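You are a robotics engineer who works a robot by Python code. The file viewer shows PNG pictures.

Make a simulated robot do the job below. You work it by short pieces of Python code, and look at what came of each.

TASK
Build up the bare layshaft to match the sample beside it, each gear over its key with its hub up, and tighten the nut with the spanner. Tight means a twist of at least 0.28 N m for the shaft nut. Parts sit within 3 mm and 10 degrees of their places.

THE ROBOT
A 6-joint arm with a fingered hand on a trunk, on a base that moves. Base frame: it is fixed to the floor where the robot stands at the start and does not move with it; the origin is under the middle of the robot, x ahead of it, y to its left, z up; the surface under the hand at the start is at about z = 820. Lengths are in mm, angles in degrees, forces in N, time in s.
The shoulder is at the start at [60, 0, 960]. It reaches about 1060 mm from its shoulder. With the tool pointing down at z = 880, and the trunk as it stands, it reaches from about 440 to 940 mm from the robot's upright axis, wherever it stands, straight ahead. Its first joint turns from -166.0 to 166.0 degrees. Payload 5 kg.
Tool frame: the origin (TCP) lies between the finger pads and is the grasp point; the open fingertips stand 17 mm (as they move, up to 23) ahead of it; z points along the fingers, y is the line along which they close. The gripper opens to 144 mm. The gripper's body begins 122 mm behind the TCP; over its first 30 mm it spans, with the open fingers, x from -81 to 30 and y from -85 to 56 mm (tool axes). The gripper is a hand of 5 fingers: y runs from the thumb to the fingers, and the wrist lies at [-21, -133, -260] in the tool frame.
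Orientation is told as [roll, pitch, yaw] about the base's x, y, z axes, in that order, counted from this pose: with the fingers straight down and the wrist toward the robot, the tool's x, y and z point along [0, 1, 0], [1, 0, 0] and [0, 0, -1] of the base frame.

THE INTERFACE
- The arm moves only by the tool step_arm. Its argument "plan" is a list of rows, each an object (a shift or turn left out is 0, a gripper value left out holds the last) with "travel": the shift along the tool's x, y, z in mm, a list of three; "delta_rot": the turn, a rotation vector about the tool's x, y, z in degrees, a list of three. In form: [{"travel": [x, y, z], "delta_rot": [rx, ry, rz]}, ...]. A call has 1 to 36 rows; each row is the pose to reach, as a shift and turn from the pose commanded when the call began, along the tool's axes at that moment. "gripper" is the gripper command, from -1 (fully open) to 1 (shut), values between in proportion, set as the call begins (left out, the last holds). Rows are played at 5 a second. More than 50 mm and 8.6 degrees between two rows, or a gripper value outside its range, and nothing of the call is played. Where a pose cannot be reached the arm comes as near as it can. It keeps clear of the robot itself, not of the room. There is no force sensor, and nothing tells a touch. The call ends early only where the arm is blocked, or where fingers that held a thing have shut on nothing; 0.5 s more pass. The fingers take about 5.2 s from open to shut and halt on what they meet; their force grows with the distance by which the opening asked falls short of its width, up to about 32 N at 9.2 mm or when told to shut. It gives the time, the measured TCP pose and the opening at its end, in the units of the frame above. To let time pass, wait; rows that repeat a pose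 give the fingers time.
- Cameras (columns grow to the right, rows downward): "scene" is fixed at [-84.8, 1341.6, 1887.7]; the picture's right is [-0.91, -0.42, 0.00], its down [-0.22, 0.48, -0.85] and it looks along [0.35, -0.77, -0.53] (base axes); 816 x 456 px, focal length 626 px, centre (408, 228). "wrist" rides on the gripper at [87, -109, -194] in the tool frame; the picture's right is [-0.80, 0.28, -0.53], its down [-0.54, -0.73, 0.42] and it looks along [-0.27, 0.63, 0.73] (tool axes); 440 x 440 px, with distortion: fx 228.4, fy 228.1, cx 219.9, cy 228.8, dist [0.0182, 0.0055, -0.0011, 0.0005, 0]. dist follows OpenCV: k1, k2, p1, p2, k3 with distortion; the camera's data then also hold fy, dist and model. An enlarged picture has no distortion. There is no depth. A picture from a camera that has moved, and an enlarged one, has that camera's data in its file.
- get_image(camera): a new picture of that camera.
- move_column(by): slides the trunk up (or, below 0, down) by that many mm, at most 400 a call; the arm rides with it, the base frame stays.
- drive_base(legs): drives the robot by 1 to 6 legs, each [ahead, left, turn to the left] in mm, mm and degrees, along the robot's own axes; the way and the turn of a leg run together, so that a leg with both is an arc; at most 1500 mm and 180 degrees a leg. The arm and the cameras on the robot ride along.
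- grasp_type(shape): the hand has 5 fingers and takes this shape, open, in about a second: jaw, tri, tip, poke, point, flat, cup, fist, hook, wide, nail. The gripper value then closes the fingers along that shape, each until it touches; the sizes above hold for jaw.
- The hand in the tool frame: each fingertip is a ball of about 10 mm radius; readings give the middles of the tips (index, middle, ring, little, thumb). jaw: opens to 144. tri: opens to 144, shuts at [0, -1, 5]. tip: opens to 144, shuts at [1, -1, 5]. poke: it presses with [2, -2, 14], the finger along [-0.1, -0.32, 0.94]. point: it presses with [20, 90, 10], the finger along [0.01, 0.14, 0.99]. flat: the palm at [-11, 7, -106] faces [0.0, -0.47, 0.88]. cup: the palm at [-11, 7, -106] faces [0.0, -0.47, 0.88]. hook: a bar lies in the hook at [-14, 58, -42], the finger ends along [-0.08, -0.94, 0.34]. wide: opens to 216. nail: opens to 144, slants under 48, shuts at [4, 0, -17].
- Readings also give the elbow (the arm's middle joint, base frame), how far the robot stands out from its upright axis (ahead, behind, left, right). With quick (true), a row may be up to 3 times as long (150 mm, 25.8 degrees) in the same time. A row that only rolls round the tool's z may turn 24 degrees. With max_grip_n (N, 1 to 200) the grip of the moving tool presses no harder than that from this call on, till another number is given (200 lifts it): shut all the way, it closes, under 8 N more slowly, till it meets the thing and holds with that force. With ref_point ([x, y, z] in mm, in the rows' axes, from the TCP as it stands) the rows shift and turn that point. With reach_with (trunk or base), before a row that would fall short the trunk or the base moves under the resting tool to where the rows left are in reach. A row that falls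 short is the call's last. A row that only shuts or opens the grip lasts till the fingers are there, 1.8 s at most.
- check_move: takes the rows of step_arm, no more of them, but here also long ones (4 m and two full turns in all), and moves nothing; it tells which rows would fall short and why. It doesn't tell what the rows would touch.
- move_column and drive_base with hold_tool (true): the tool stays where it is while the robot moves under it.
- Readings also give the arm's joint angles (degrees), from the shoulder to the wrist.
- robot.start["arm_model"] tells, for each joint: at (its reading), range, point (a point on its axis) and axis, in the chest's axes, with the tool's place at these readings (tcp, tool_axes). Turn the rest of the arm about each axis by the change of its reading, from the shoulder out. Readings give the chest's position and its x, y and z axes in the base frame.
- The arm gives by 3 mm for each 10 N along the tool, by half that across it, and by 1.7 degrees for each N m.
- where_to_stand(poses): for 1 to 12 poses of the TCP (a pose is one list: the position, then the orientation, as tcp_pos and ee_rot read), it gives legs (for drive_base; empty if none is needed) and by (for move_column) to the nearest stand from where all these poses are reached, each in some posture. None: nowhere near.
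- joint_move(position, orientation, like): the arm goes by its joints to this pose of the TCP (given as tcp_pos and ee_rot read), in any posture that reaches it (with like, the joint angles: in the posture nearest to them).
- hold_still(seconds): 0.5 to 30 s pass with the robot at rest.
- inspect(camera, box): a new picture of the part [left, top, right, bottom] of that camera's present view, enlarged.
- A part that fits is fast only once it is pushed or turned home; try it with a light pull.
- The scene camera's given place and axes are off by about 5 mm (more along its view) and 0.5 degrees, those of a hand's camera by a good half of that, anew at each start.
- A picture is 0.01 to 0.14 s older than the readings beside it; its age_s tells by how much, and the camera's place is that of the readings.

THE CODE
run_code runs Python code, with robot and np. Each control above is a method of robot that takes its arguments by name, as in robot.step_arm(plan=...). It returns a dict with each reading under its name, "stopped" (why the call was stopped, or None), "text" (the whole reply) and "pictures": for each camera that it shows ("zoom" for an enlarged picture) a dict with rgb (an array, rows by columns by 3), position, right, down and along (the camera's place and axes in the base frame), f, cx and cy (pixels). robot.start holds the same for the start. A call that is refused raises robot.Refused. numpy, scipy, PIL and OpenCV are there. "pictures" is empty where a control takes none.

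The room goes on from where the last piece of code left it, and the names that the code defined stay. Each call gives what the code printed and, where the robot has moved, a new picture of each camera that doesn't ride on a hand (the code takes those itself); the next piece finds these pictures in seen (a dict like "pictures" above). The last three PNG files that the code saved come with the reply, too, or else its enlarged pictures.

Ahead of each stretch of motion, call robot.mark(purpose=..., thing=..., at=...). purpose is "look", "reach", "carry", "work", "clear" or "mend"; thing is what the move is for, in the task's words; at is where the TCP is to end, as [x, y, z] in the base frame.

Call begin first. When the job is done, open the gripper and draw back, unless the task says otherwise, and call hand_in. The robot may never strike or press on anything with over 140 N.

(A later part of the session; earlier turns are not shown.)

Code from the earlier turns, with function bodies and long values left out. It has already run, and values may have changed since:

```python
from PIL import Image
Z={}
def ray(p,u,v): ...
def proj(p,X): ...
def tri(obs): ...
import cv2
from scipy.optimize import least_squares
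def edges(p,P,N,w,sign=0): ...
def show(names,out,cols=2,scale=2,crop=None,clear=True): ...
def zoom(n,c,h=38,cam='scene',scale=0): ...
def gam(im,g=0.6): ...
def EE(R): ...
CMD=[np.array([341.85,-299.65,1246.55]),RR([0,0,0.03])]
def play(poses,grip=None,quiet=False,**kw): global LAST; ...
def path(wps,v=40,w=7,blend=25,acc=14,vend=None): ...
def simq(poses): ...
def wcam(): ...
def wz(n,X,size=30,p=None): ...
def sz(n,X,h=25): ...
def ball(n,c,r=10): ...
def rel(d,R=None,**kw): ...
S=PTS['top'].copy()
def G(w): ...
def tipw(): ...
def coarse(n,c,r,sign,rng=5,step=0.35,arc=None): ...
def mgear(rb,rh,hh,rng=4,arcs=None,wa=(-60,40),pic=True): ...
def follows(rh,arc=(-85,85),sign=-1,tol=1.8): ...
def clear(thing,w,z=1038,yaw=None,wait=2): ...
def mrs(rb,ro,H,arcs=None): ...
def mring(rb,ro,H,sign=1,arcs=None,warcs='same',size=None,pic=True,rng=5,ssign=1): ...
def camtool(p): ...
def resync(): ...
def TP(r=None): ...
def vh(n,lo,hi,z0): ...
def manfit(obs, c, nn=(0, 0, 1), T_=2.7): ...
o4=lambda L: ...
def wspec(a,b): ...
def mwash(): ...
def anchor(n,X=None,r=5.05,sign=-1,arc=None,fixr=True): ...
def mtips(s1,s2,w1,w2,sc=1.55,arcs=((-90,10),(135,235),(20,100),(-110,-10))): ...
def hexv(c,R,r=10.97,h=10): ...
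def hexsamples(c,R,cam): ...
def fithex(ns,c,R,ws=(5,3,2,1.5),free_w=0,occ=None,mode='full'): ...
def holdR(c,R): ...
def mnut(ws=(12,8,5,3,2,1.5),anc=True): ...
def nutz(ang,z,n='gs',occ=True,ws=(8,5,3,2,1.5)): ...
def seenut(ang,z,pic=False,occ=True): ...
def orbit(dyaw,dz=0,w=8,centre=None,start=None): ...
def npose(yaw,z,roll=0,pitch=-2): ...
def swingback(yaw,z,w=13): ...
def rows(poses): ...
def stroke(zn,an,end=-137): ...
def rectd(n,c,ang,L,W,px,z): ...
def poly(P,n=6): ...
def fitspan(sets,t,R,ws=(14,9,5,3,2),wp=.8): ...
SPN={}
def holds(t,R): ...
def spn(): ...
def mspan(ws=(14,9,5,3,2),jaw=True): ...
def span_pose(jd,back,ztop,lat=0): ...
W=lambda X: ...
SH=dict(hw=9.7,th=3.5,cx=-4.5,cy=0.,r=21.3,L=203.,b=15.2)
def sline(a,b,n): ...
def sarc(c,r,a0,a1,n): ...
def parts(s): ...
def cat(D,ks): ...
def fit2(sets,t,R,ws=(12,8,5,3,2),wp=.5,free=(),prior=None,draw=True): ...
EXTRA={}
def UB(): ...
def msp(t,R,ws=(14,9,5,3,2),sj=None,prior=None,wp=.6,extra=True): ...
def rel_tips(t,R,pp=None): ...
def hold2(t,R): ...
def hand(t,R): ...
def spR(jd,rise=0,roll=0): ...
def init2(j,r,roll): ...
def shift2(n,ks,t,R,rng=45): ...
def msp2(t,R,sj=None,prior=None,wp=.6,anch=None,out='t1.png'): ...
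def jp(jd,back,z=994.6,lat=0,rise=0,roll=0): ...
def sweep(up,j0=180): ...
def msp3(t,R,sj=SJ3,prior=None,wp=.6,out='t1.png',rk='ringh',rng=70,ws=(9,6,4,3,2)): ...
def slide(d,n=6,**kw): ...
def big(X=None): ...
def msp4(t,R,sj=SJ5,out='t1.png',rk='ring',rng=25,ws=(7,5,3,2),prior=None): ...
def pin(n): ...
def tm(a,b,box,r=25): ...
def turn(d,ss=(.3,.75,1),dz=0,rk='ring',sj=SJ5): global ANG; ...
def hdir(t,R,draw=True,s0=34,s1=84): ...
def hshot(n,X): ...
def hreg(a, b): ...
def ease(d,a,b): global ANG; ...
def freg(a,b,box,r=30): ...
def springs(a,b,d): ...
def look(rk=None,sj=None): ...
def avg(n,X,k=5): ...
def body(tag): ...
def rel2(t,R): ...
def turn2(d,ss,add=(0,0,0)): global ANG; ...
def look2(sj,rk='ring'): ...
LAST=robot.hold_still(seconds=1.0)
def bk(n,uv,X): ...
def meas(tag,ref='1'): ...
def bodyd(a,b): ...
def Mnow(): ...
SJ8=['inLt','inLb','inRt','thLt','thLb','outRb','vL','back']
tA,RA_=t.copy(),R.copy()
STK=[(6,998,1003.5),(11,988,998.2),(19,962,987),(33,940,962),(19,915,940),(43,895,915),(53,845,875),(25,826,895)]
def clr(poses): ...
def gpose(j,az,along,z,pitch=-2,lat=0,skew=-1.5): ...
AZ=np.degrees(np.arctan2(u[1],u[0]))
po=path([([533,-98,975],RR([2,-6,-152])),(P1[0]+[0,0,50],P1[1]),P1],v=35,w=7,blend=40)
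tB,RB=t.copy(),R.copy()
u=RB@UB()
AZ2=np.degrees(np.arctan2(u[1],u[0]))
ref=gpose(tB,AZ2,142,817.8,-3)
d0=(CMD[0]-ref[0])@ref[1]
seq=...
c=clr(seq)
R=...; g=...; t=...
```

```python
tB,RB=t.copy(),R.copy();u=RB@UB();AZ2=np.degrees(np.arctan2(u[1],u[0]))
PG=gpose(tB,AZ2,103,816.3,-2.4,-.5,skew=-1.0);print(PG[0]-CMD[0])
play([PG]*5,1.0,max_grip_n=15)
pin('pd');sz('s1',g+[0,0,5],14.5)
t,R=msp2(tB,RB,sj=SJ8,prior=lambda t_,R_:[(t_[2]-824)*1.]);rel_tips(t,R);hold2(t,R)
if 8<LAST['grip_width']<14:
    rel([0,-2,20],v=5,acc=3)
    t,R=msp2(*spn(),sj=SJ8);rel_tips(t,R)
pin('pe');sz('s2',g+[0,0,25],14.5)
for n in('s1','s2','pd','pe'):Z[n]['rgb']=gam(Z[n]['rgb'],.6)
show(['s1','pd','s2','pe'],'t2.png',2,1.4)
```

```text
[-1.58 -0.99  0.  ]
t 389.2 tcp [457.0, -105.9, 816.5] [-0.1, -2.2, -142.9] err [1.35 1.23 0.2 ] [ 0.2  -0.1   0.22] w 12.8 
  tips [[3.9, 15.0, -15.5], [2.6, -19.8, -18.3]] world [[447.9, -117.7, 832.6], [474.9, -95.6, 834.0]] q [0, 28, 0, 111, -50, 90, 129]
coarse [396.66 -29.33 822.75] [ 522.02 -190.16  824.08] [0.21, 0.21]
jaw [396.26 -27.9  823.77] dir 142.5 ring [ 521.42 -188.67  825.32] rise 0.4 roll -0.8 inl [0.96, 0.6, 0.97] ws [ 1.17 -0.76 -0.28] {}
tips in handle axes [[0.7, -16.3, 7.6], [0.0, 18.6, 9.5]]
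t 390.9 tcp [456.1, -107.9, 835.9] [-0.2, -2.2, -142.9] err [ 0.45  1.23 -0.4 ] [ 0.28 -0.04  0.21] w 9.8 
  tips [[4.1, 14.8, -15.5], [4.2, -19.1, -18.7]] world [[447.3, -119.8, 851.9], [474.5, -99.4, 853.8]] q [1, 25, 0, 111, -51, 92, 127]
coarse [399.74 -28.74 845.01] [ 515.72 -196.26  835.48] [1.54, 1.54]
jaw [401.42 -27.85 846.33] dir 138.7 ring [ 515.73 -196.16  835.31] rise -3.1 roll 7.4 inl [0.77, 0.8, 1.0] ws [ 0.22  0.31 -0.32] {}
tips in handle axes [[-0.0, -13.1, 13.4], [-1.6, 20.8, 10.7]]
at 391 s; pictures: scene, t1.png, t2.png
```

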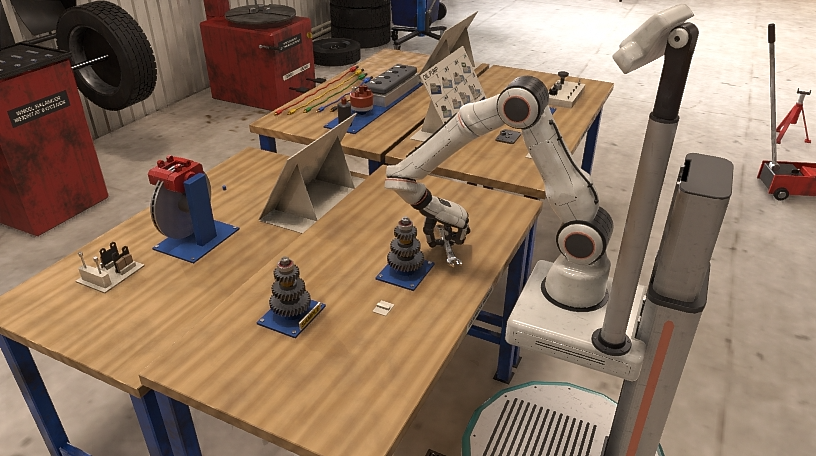

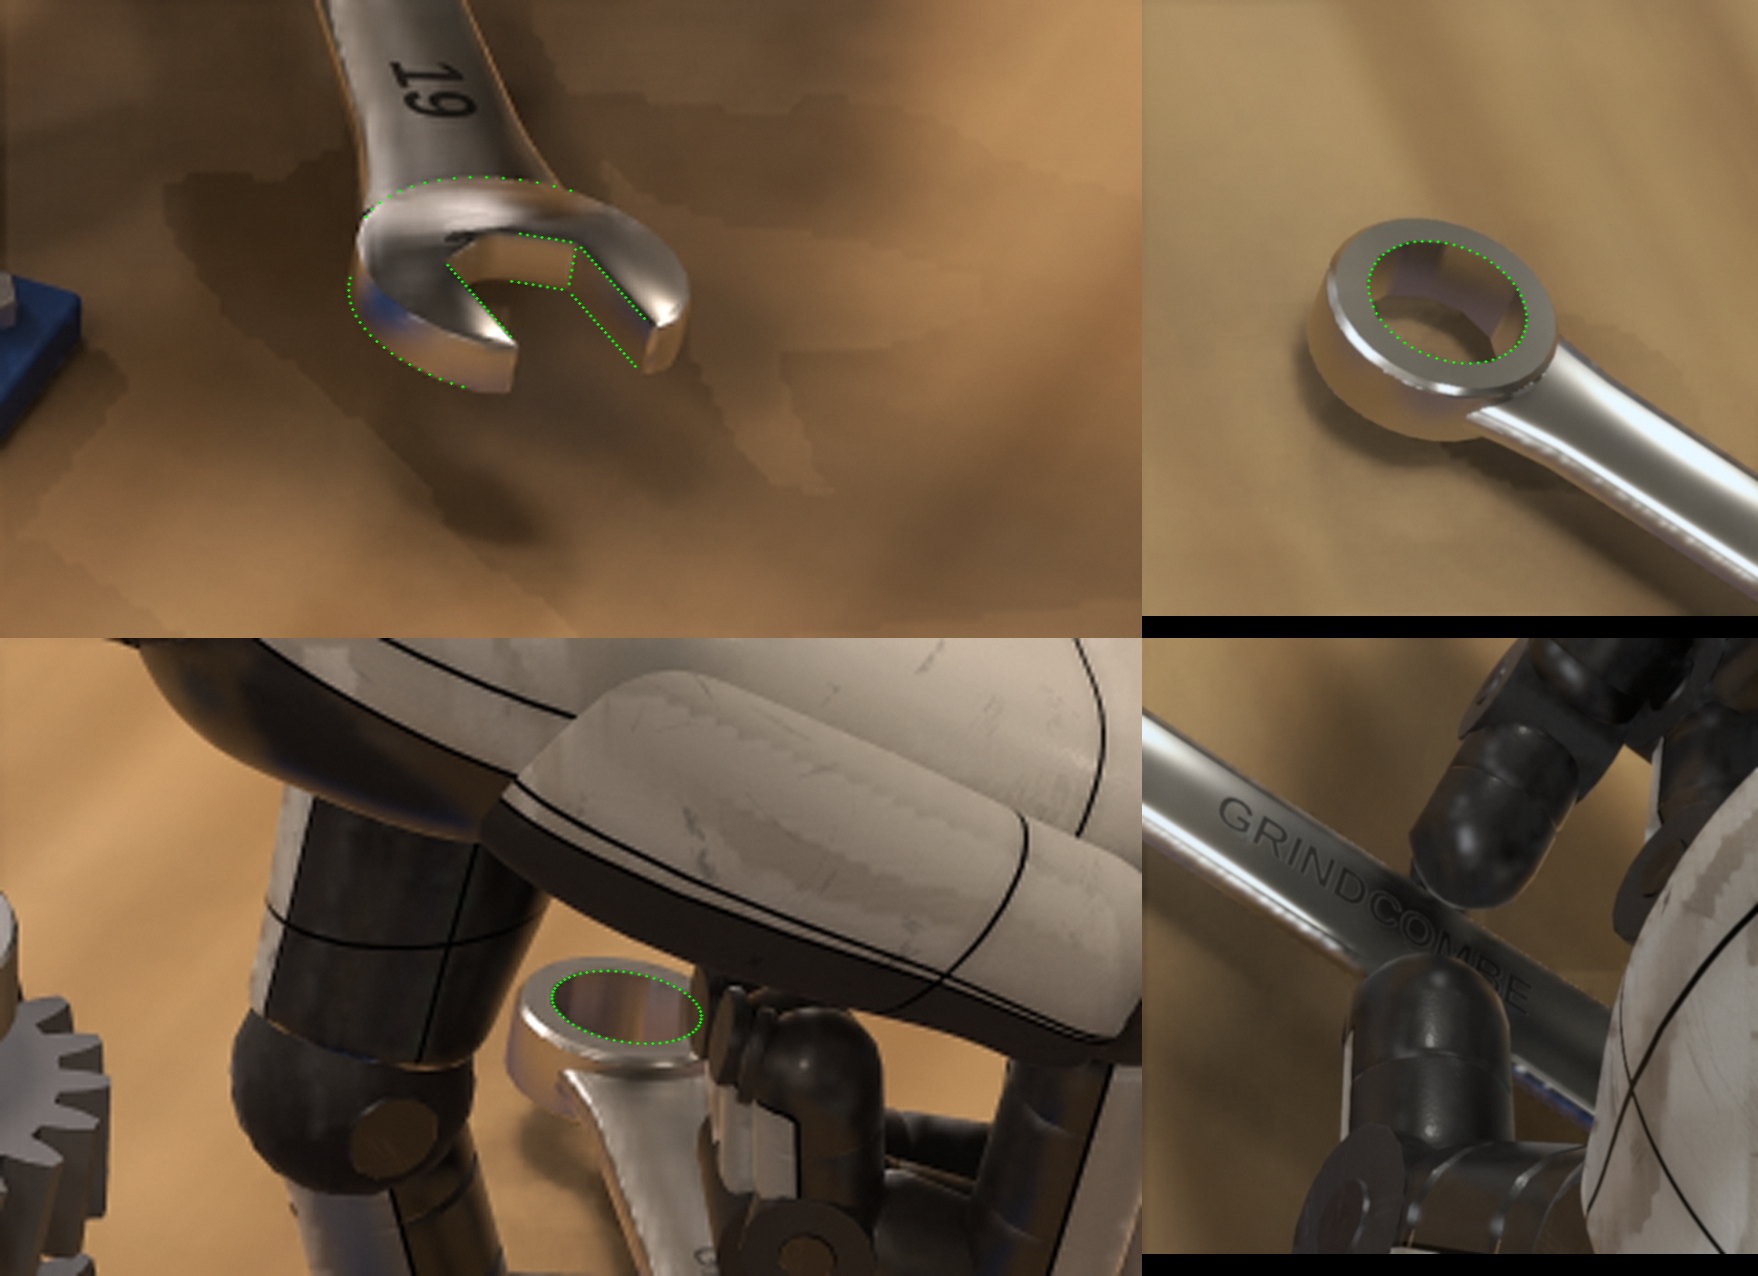

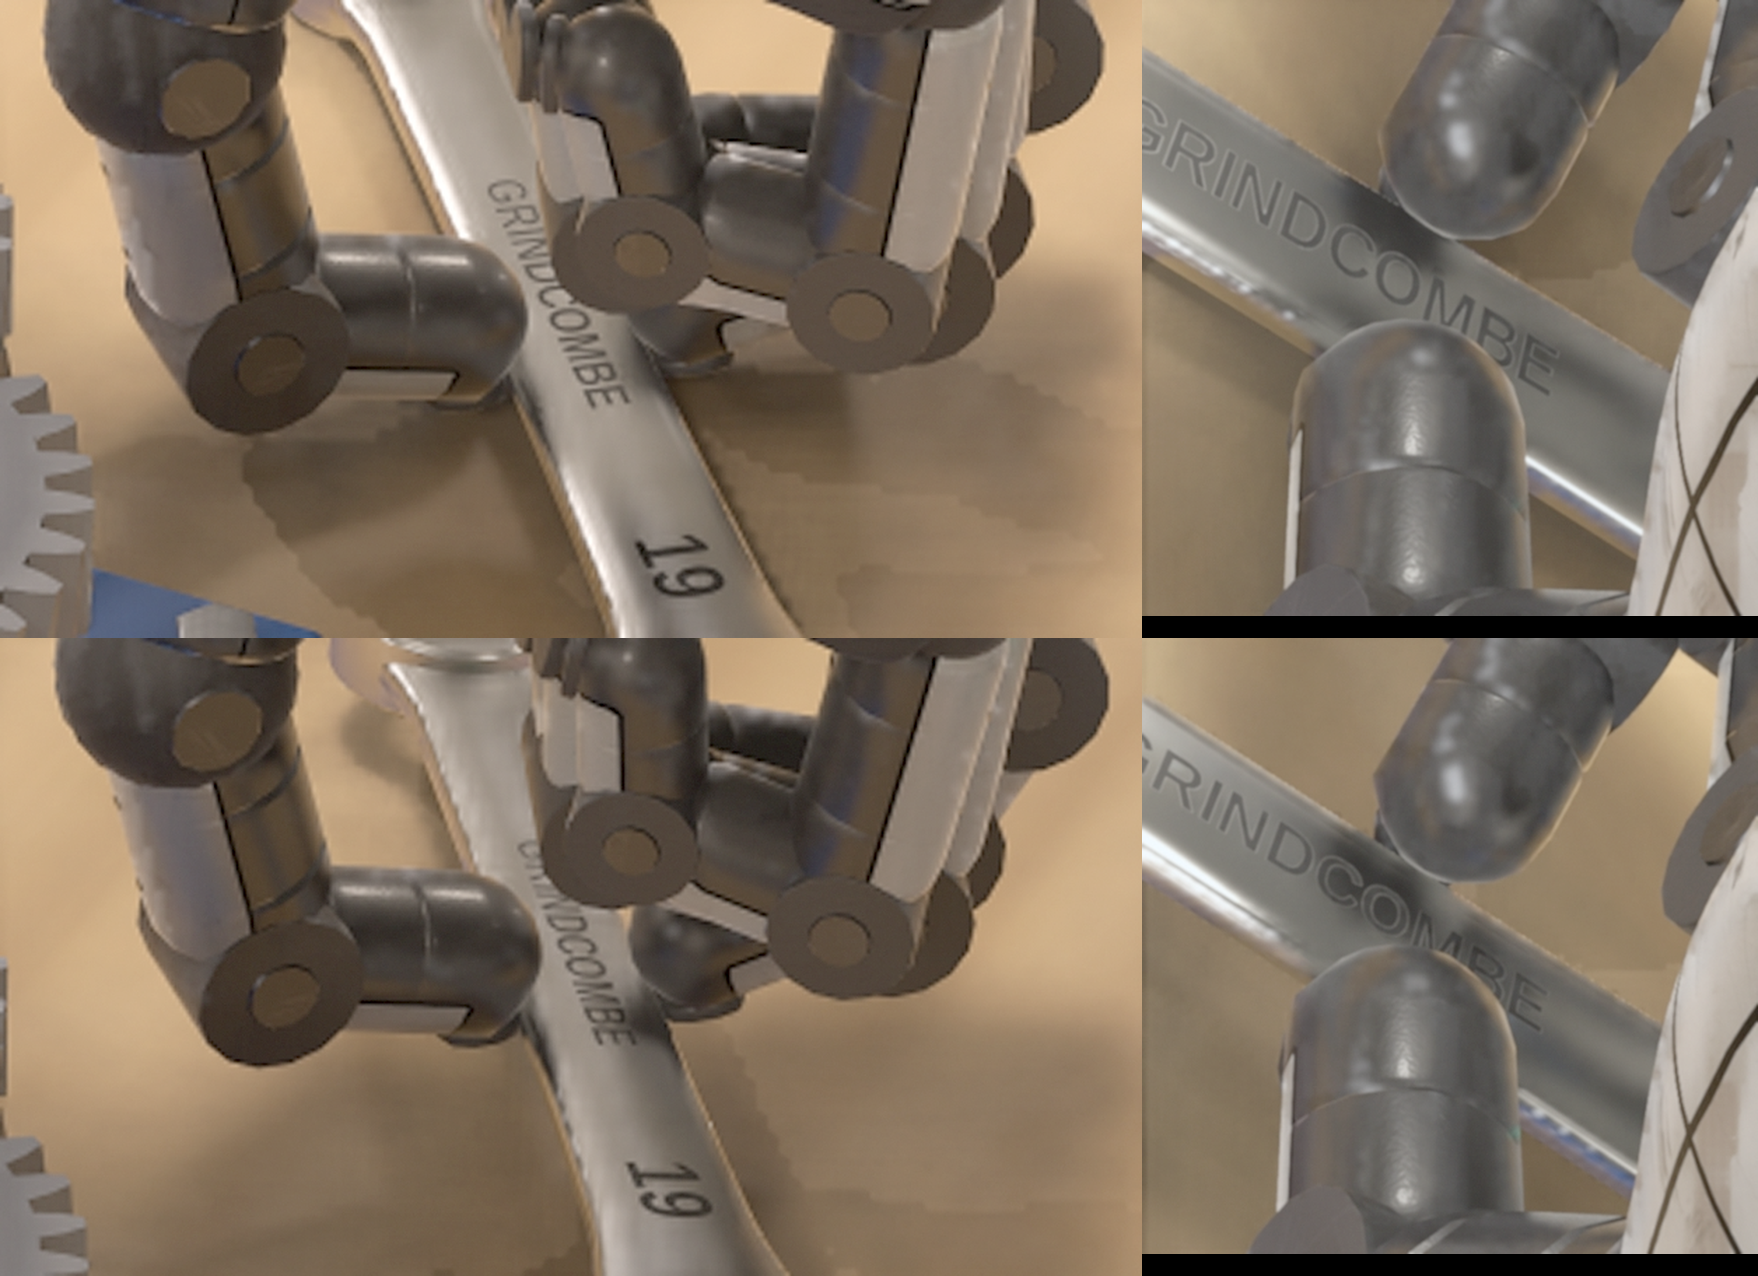

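```python
t,R=msp2(t,R,sj=SJ8,wp=.5);rel_tips(t,R);hold2(t,R);print(SPN['t']+SPN['R']@UB()*102)
Z['pb']=dict(pin('pb'))
JA=152.2
wps=[hand(np.array([420,-42,925.]),spR(141,-2,4.5)),hand(np.array([492,-36,992.]),spR(146,-.5,1)),hand(np.array([562,0,996.]),spR(151)),hand(*jp(JA,41,995)),hand(*jp(JA,31,994.6))]
po=path(wps,v=20,w=3.5,blend=24,acc=4);simq(po);print(clr(po))
for p,R_ in po:
    j=p+R_@(SPN['t']+SPN['R']@[-3.4,0,0]);rr=np.linalg.norm(j[:2]-S[:2])-21.5
    print(j.round(),round(min(np.hypot(max(rr-R0,0),max(z0-j[2]-4,j[2]-4-z1,0)) for R0,z0,z1 in STK)),end='; ')
print(po[-1][0],EE(po[-1][1]))
simq(po+[hand(*jp(a,0)) for a in np.arange(152,70,-4)])
```

```text
coarse [401.38 -27.76 846.41] [ 515.86 -195.92  835.18] [0.28, 0.28]
jaw [401.35 -27.9  846.26] dir 138.7 ring [ 515.76 -196.14  835.28] rise -3.1 roll 7.4 inl [0.77, 0.82, 1.0] ws [ 0.19  0.28 -0.27] {}
tips in handle axes [[-0.0, -13.1, 13.5], [-1.6, 20.8, 10.8]]
[ 4.18 -0.4  -4.48]
rows 22 end q [-10.  40.   0.  68. -84. 138.  88.] margin 26 max step 4.1
(np.float64(34.7), 0, 0, 19)
[405. -31. 849.] 65; [406. -32. 855.] 64; [408. -33. 865.] 63; [412. -36. 878.] 62; [416. -39. 895.] 62; [420. -42. 913.] 67; [428. -43. 929.] 63; [441. -43. 942.] 58; [454. -41. 954.] 53; [467. -40. 966.] 44; [481. -39. 979.] 38; [495. -36. 989.] 35; [510. -30. 993.] 31; [525. -22. 994.] 21; [540. -15. 995.] 16; [552.  -8. 995.] 14; [560.  -0. 996.] 13; [563.   7. 995.] 10; [561.  14. 995.] 6; [559.  19. 995.] 4; [556.  22. 995.] 4; [555.  23. 995.] 2; [623.89 -42.35 990.06] [   2.76   -9.94 -129.84]
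rows 43 end q [ 10.  27.   0.  87. -44. 144. 143.] margin 4 max step 7.1
at 391 s; pictures: t1.png
```

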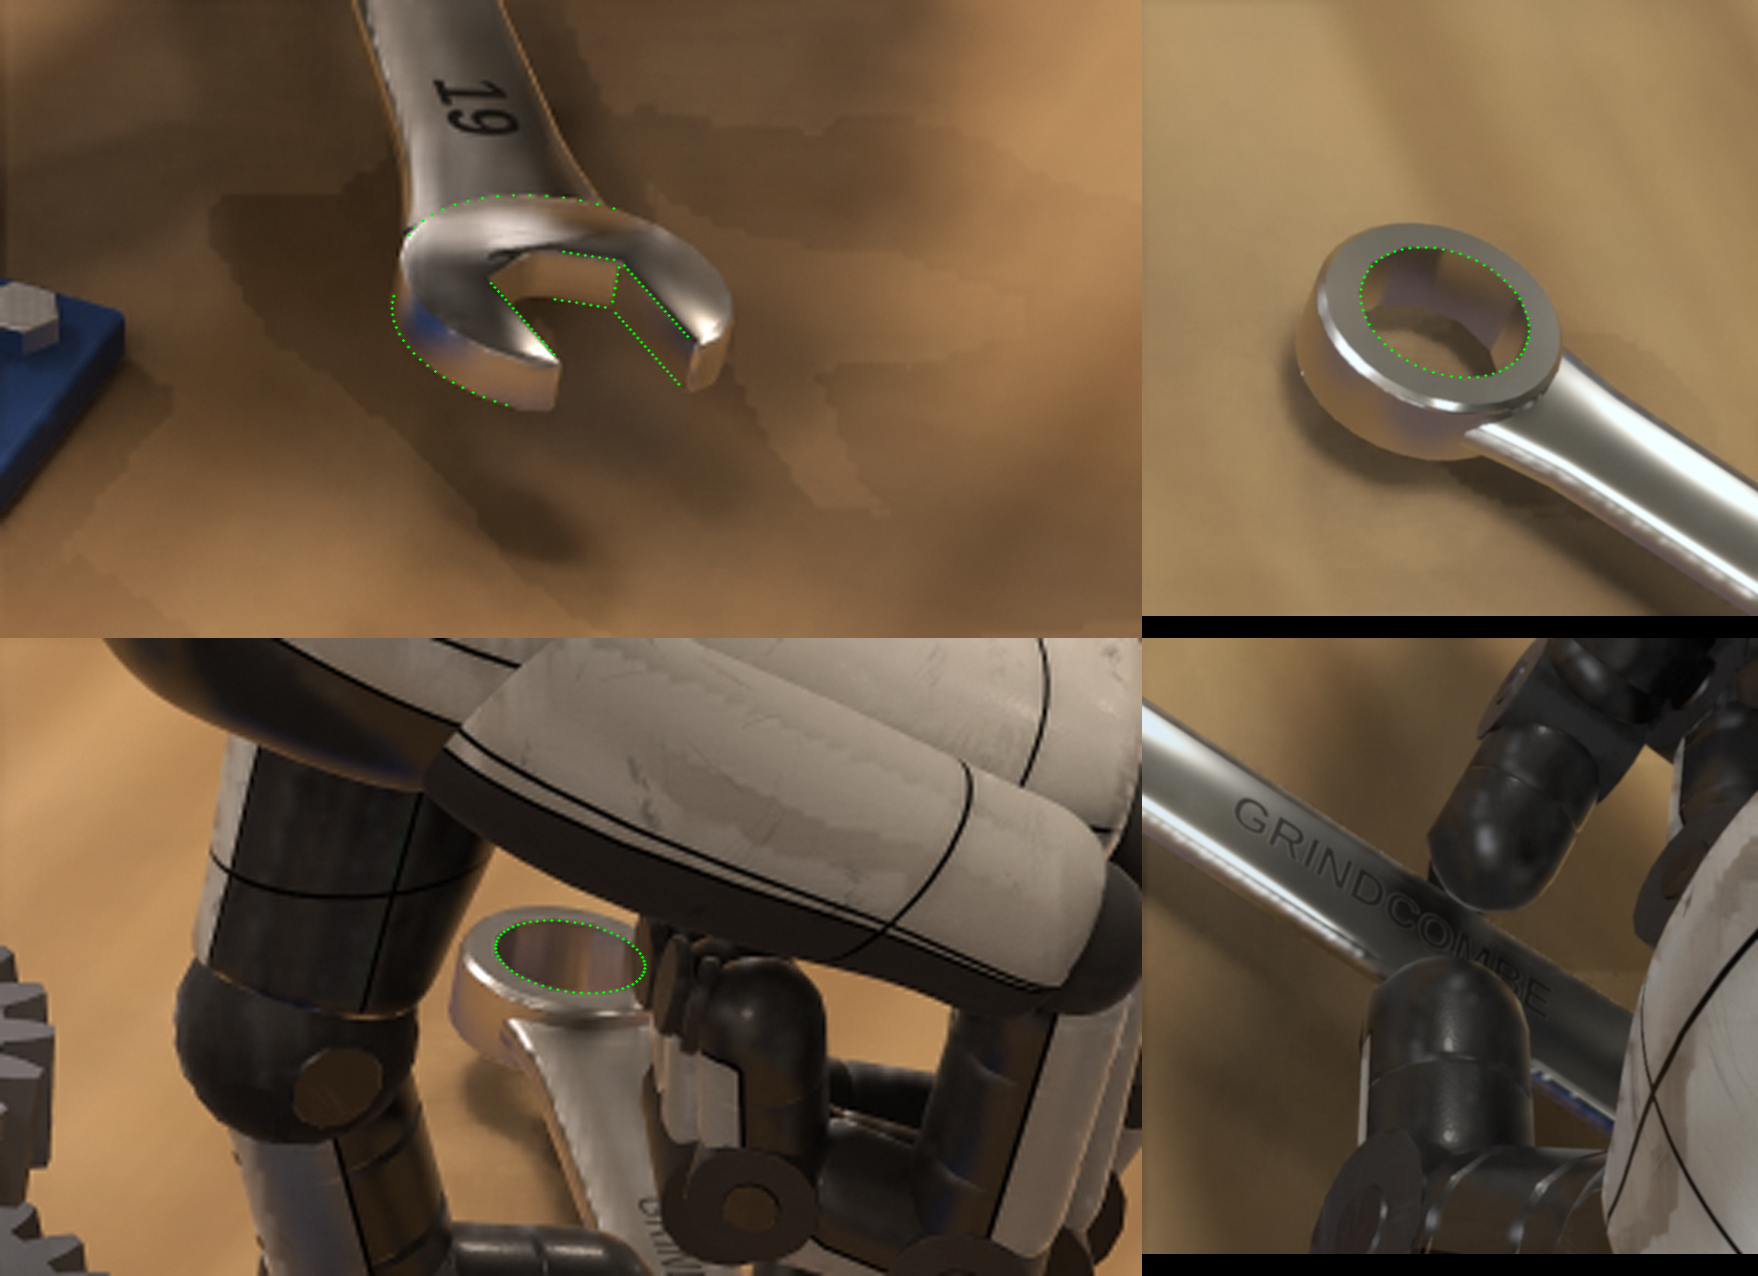

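```python
SP_1=(t.copy(),R.copy(),CMD[0].copy(),CMD[1].copy())
o_,d_=ray(Z['sj'],*proj(Z['sj'],t));hold2(t-1.3*d_,R)
wps=[hand(np.array([420,-42,925.]),spR(141,-2,4.5)),hand(np.array([492,-37,992.]),spR(146,-.5,1.5)),hand(np.array([563,-1,996.]),spR(151,0,.7)),hand(*jp(JA,42,995,roll=.7)),hand(*jp(JA,32,994.8,roll=.7))]
po=path(wps,v=20,w=3.5,blend=24,acc=4)
robot.mark(purpose='carry',thing='spanner',at=list(map(float,hand(*jp(JA,1.5))[0])))
play(po)
t,R=msp2(*spn(),sj=SJ8,wp=.5);rel_tips(t,R)
def where(t,R):
    d=np.array([np.cos(np.radians(JA)),np.sin(np.radians(JA)),0]);n=np.cross([0,0,1],d);tip=t+R@[15.6,0,0]
    print('back %.2f lat %.2f z %.2f | tip lat %.2f'%(-(t-S)[:2]@d[:2],(t-S)[:2]@n[:2],t[2],(tip-S)[:2]@n[:2]),'grip pt',(t+R@UB()*102-CMD[0])@CMD[1],'vs reading',(t+R@UB()*102-LAST['tcp_pos'])@CMD[1],'was',SPN['t']+SPN['R']@UB()*102)
where(t,R);big(np.array([S[0]+12,S[1]-8,995]));pin('pc');Z['W']=wcam();show(['pb','pc','W'],'t3.png',3,1.3)
```

```text
t 395.9 tcp [626.3, -42.2, 989.1] [2.8, -9.2, -130.1] err [ 0.94  1.55 -0.48] [ 0.02 -0.03 -0.26] w 9.8 
  tips [[5.2, 15.1, -15.2], [4.2, -19.1, -18.7]] world [[621.7, -54.6, 1006.8], [642.9, -27.6, 1004.7]] q [-10, 40, 0, 68, -83, 137, 88]
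coarse [551.66  20.84 995.53] [ 707.72 -110.28  993.64] [0.09, 0.09]
jaw [551.99  21.17 996.03] dir 154.4 ring [ 707.56 -110.4   993.82] rise -0.6 roll -0.7 inl [0.88, 0.7, 1.0] ws [ 0.06  0.2  -0.24] {}
tips in handle axes [[0.3, -14.7, 12.1], [-1.0, 19.6, 10.4]]
back 32.37 lat 3.40 z 996.03 | tip lat 4.00 grip pt [ 4.34 -1.27 -5.42] vs reading [ 4.62  0.57 -5.59] was [ 3.17 -0.68 -5.25]
at 396 s; pictures: scene, t1.png, t2.png, t3.png
```

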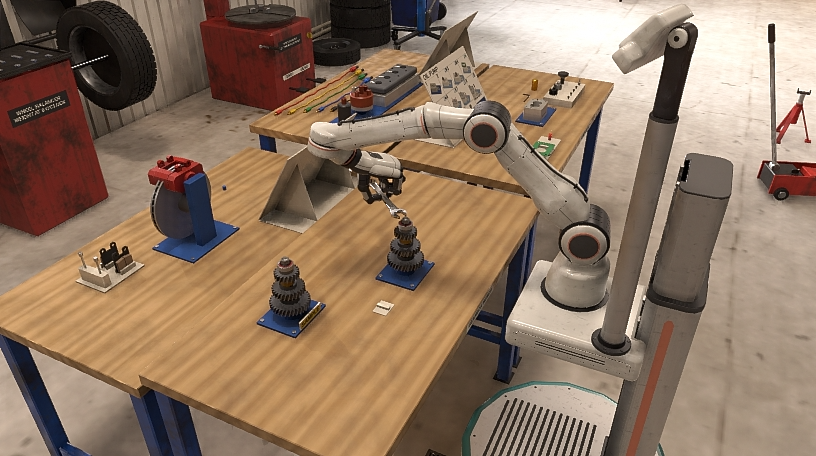

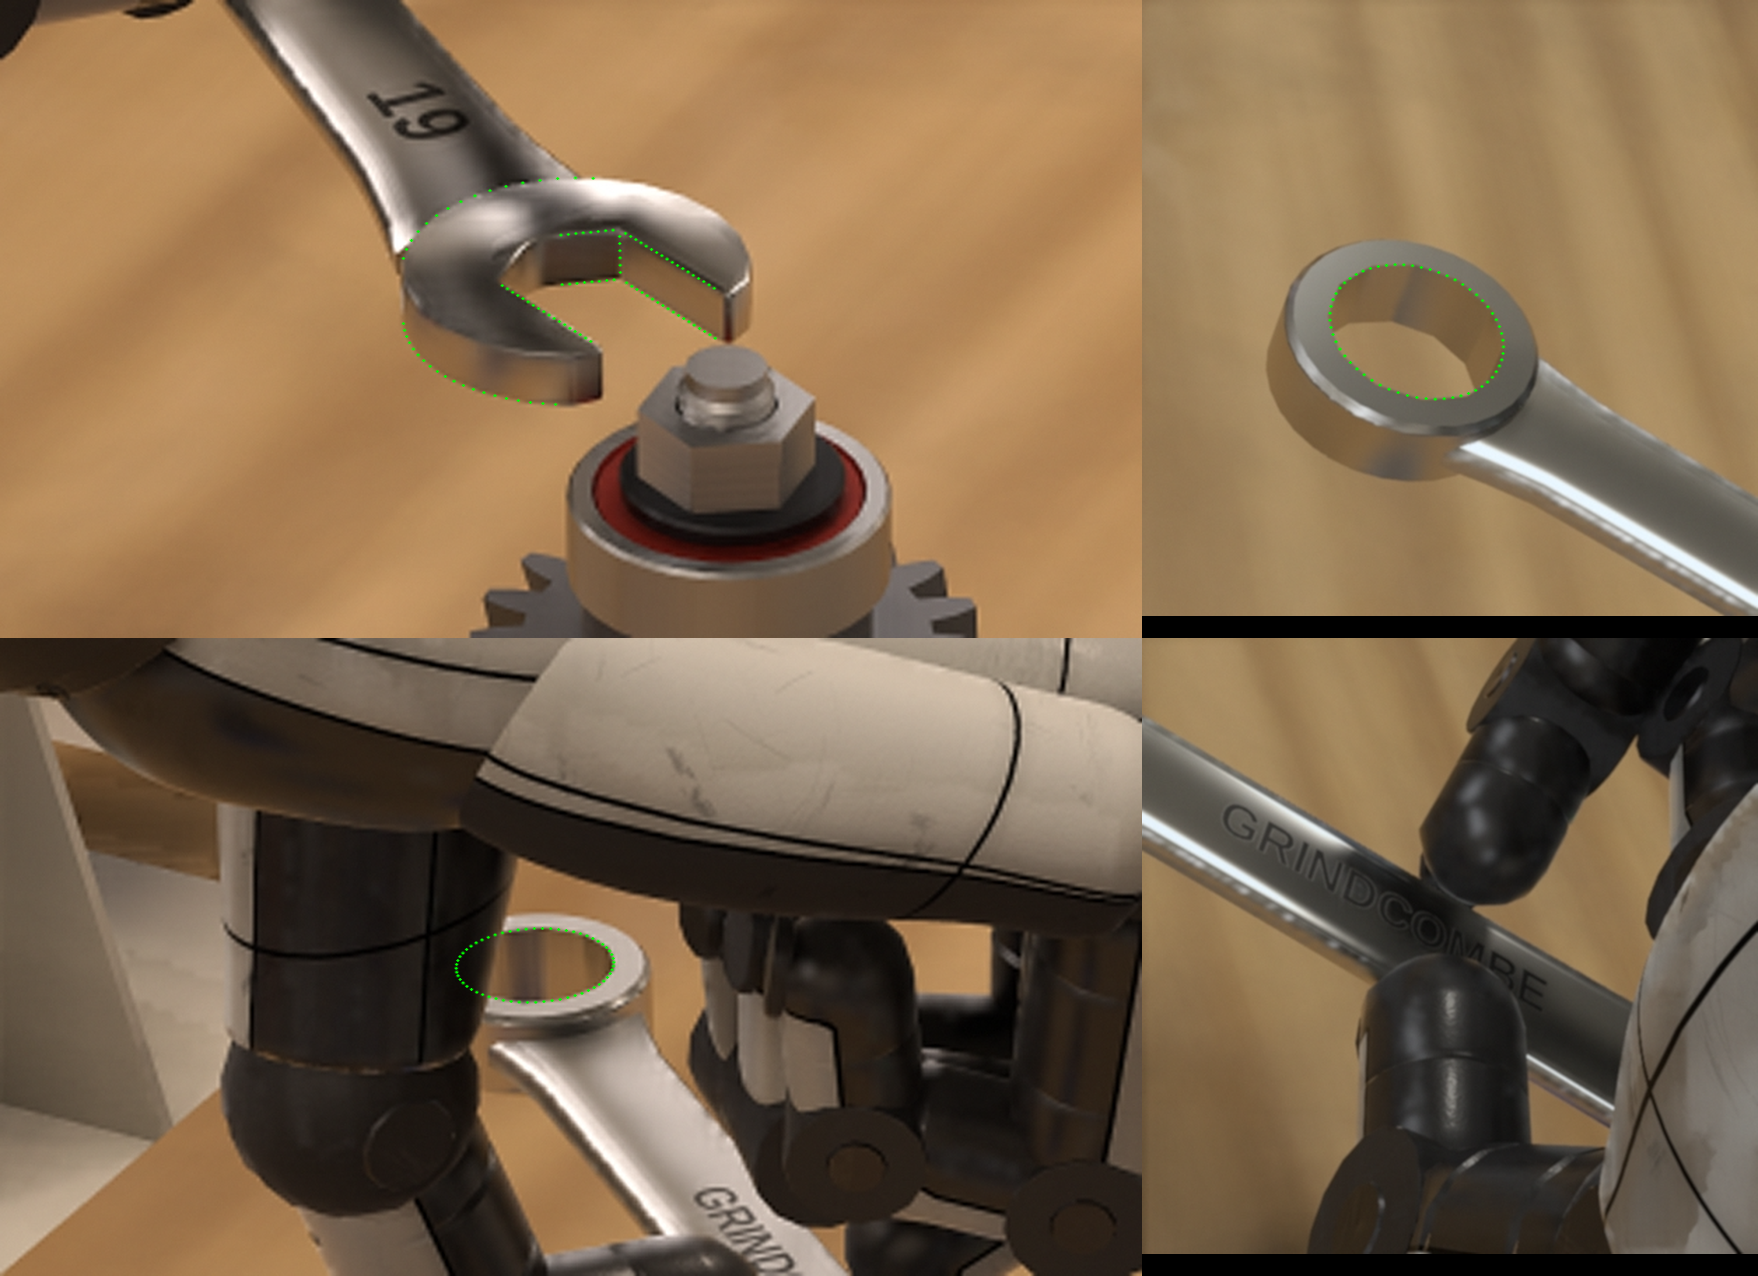

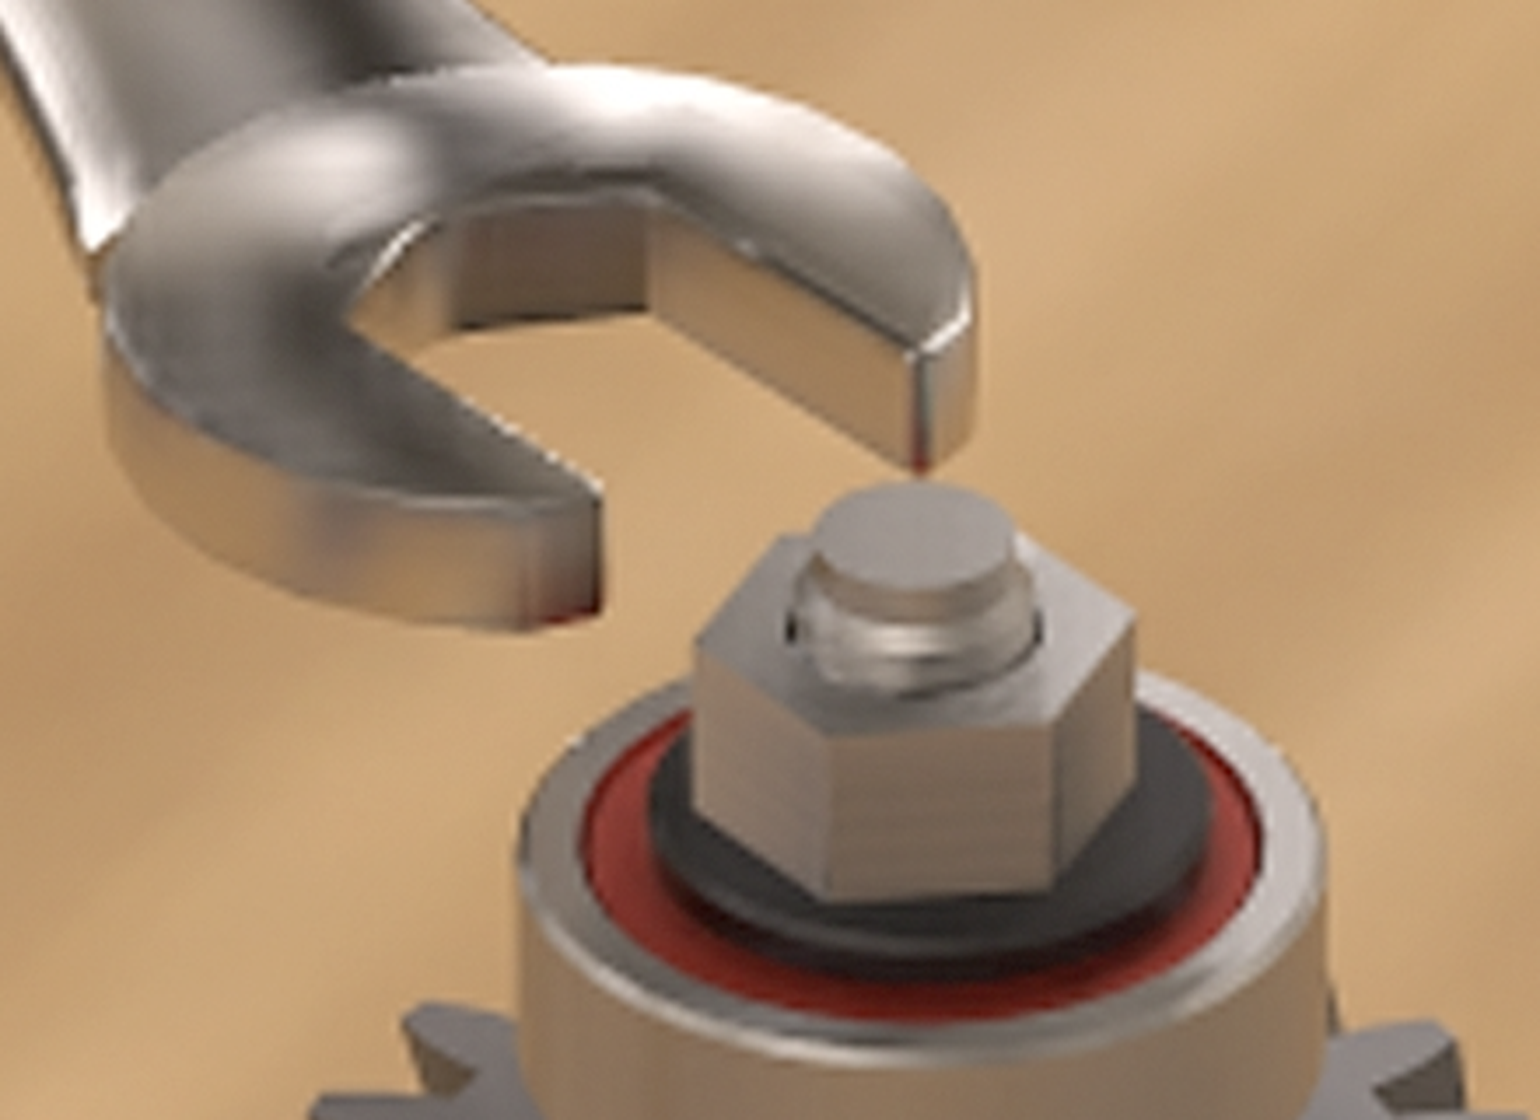

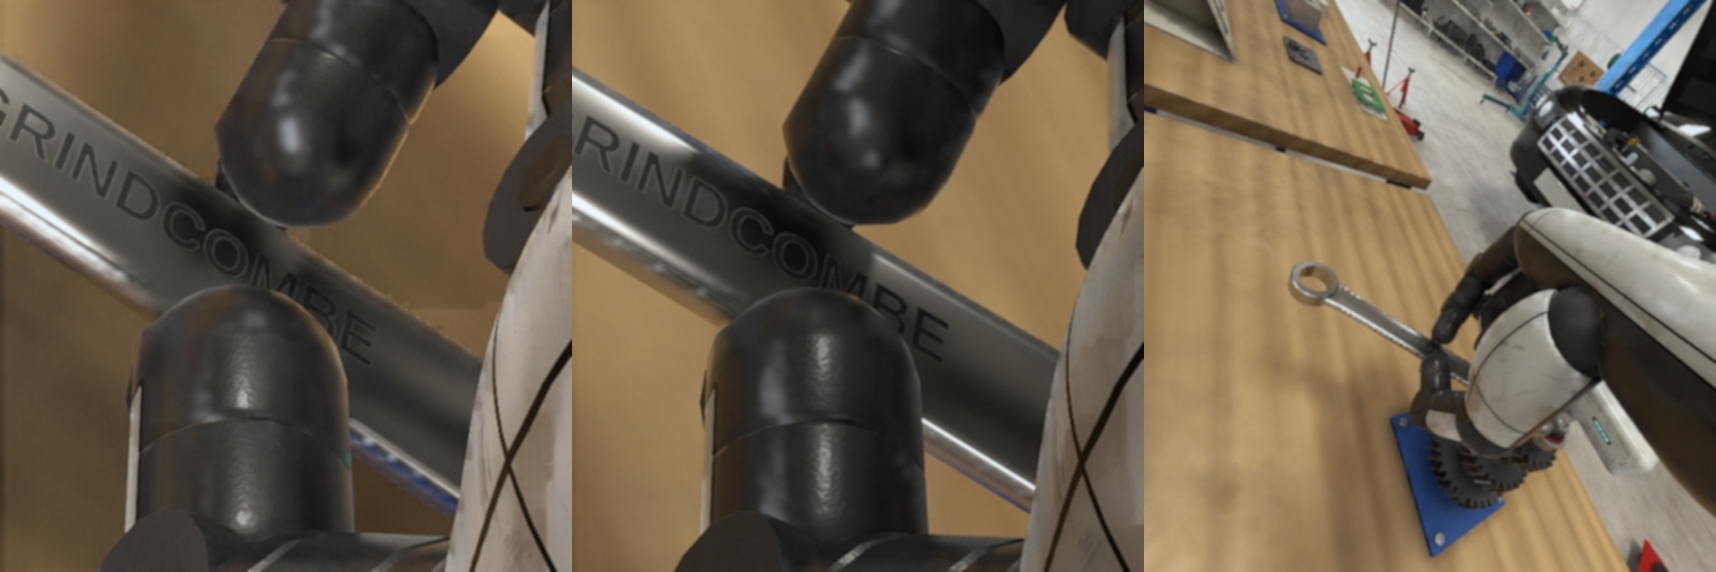

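```python
def wn(t,R,k=2.4):
    wz('wn',np.array([S[0]+8,S[1]+5,994]),25);z=Z['wn'];im=cv2.resize(gam(z['rgb'],.7),None,fx=k,fy=k,interpolation=cv2.INTER_CUBIC);im2=im.copy()
    D=dict(parts(SH),**EXTRA)
    for q in proj(z,cat(D,['inRt','inRb','outRt','outRb','tvR','ofR'])[0]@R.T+t):cv2.circle(im2,(int(q[0]*k),int(q[1]*k)),1,(0,255,0),-1)
    V=[np.array([S[0]+10.97*np.cos(a),S[1]+10.97*np.sin(a),0]) for a in np.radians(92.2+60*np.arange(7))]
    X=np.vstack([np.linspace(V[i],V[i+1],14)+[0,0,zz] for i in range(6) for zz in(998.16,988.6)]+[sarc([S[0],S[1],1003.45],5,0,350,36)[0]])
    for q in proj(z,X):cv2.circle(im2,(int(q[0]*k),int(q[1]*k)),1,(255,255,0),-1)
    Image.fromarray(np.hstack([im,im2])).save('t3.png');print(z['position'],z['f'])
wn(t,R,2.1)
```

```text
[ 780.64   13.87 1161.84] 1683.8
at 396 s; pictures: t3.png
```

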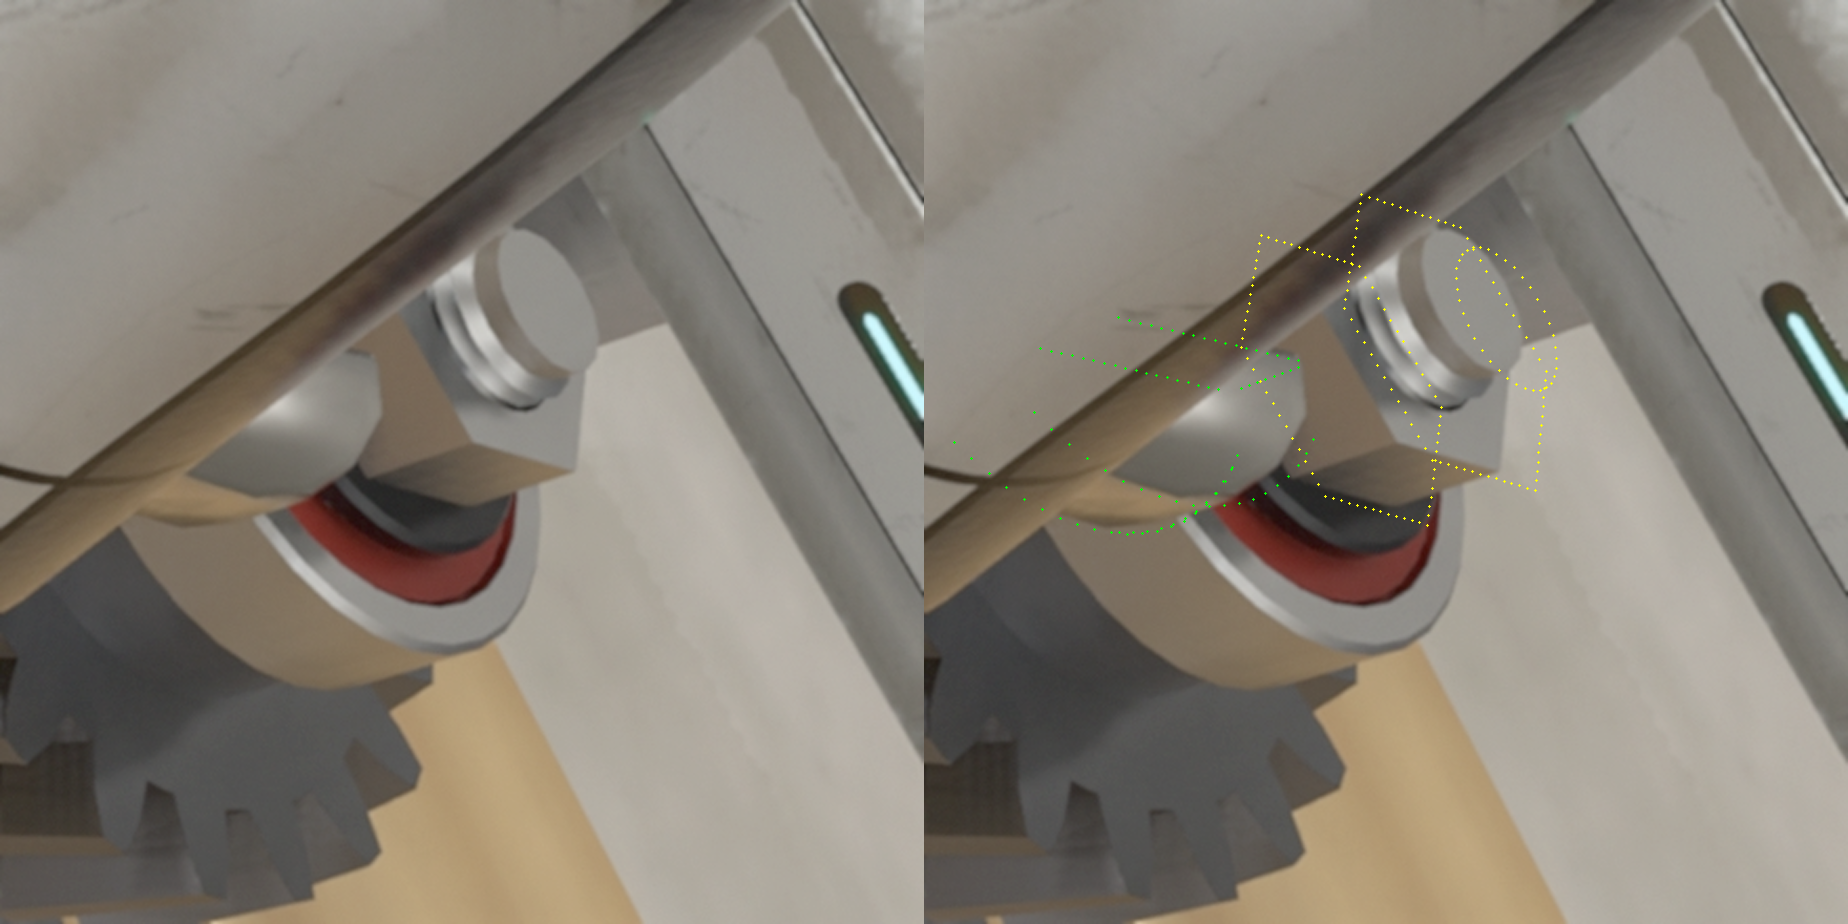

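```python
NA,NZ=92.2,998.16
def nutedges():
    V=[np.array([S[0]+10.97*np.cos(a),S[1]+10.97*np.sin(a),0]) for a in np.radians(NA+60*np.arange(-2,2))]
    T=np.array([0,0,NZ]);B=np.array([0,0,988.6])
    f=lambda a,b:sline(a+(b-a)*.1,a+(b-a)*.9,14)
    D={'a':f(V[0]+T,V[1]+T),'b':f(V[1]+T,V[2]+T),'c':f(V[2]+T,(V[2]*.3+V[3]*.7)+T),'d':f(V[2]+T,V[2]+B),'e':sarc([S[0],S[1],1003.45],5,60,240,25)}
    return cat(D,list(D))
def anchor_wn():
    z=Z['wn'];M=nutedges();EXTRA['nut']=M
    d=shift2('wn',['nut'],np.zeros(3),np.eye(3),30).astype(float)
    P=proj(z,M[0]);T_=proj(z,M[0]+1e-3*M[1])-P;N=np.stack([T_[:,1],-T_[:,0]],1);N/=np.linalg.norm(N,axis=1)[:,None]
    for w in(3,2):
        E,g_=edges(z,P+d,N,w,0);ok=g_>4;d=least_squares(lambda y:((P+y-E)*N).sum(1)[ok],d,loss='cauchy',f_scale=.5).x
    dep=(np.array([S[0],S[1],996])-z['position'])@z['along'];sh=-(d[0]*np.array(z['right'])+d[1]*np.array(z['down']))*dep/z['f']
    z['position']=np.array(z['position'])+sh;print('anchor px',d,'mm',sh)
def wdraw(t,R,k=2.1):
    z=Z['wn'];im=cv2.resize(gam(z['rgb'],.7),None,fx=k,fy=k,interpolation=cv2.INTER_CUBIC);im2=im.copy();D=dict(parts(SH),**EXTRA)
    for q in proj(z,cat(D,['inRt','outRt','outRb','tipR'])[0]@R.T+t):cv2.circle(im2,(int(q[0]*k),int(q[1]*k)),1,(0,255,0),-1)
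    for q in proj(z,nutedges()[0]):cv2.circle(im2,(int(q[0]*k),int(q[1]*k)),1,(255,255,0),-1)
    Image.fromarray(np.hstack([im,im2])).save('t3.png')
anchor_wn()
X,e=tri([('wn',2*374/2.1,2*352/2.1),('sn',2*(190+602/3.5),2*(70+492/3.5))]);print(X,e,(X-t)@R)
o_,d_=ray(Z['sn'],190+602/3.5,70+492/3.5);s_=((t+R[:,2]*SH['th']-o_)@R[:,2])/(d_@R[:,2]);Xm=o_+s_*d_;print('model tip',(Xm-t)@R,'depth corr',(X-Xm)@d_,EXTRA['tvR'][0][0])
EXTRA['tipR']=sline([(Xm-t)@R[:,0],-9.8,3.6],[(Xm-t)@R[:,0]-1,-13,3.6],6)
t2=t+d_*((X-Xm)@d_);wdraw(t2,R);where(t2,R)
```

```text
anchor px [-16.63  -8.72] mm [-1.93  2.09  0.61]
[ 542.8    37.05 1000.21] [0.15, 0.15] [ 15.21 -10.32   4.06]
model tip [ 14.73 -10.08   3.62] depth corr -0.6800567816640681 [13.5  -9.81 -2.62]
back 31.90 lat 3.06 z 996.39 | tip lat 3.65 grip pt [ 3.83 -1.45 -5.83] vs reading [ 4.11  0.39 -6.01] was [ 3.17 -0.68 -5.25]
at 396 s; pictures: t3.png
```

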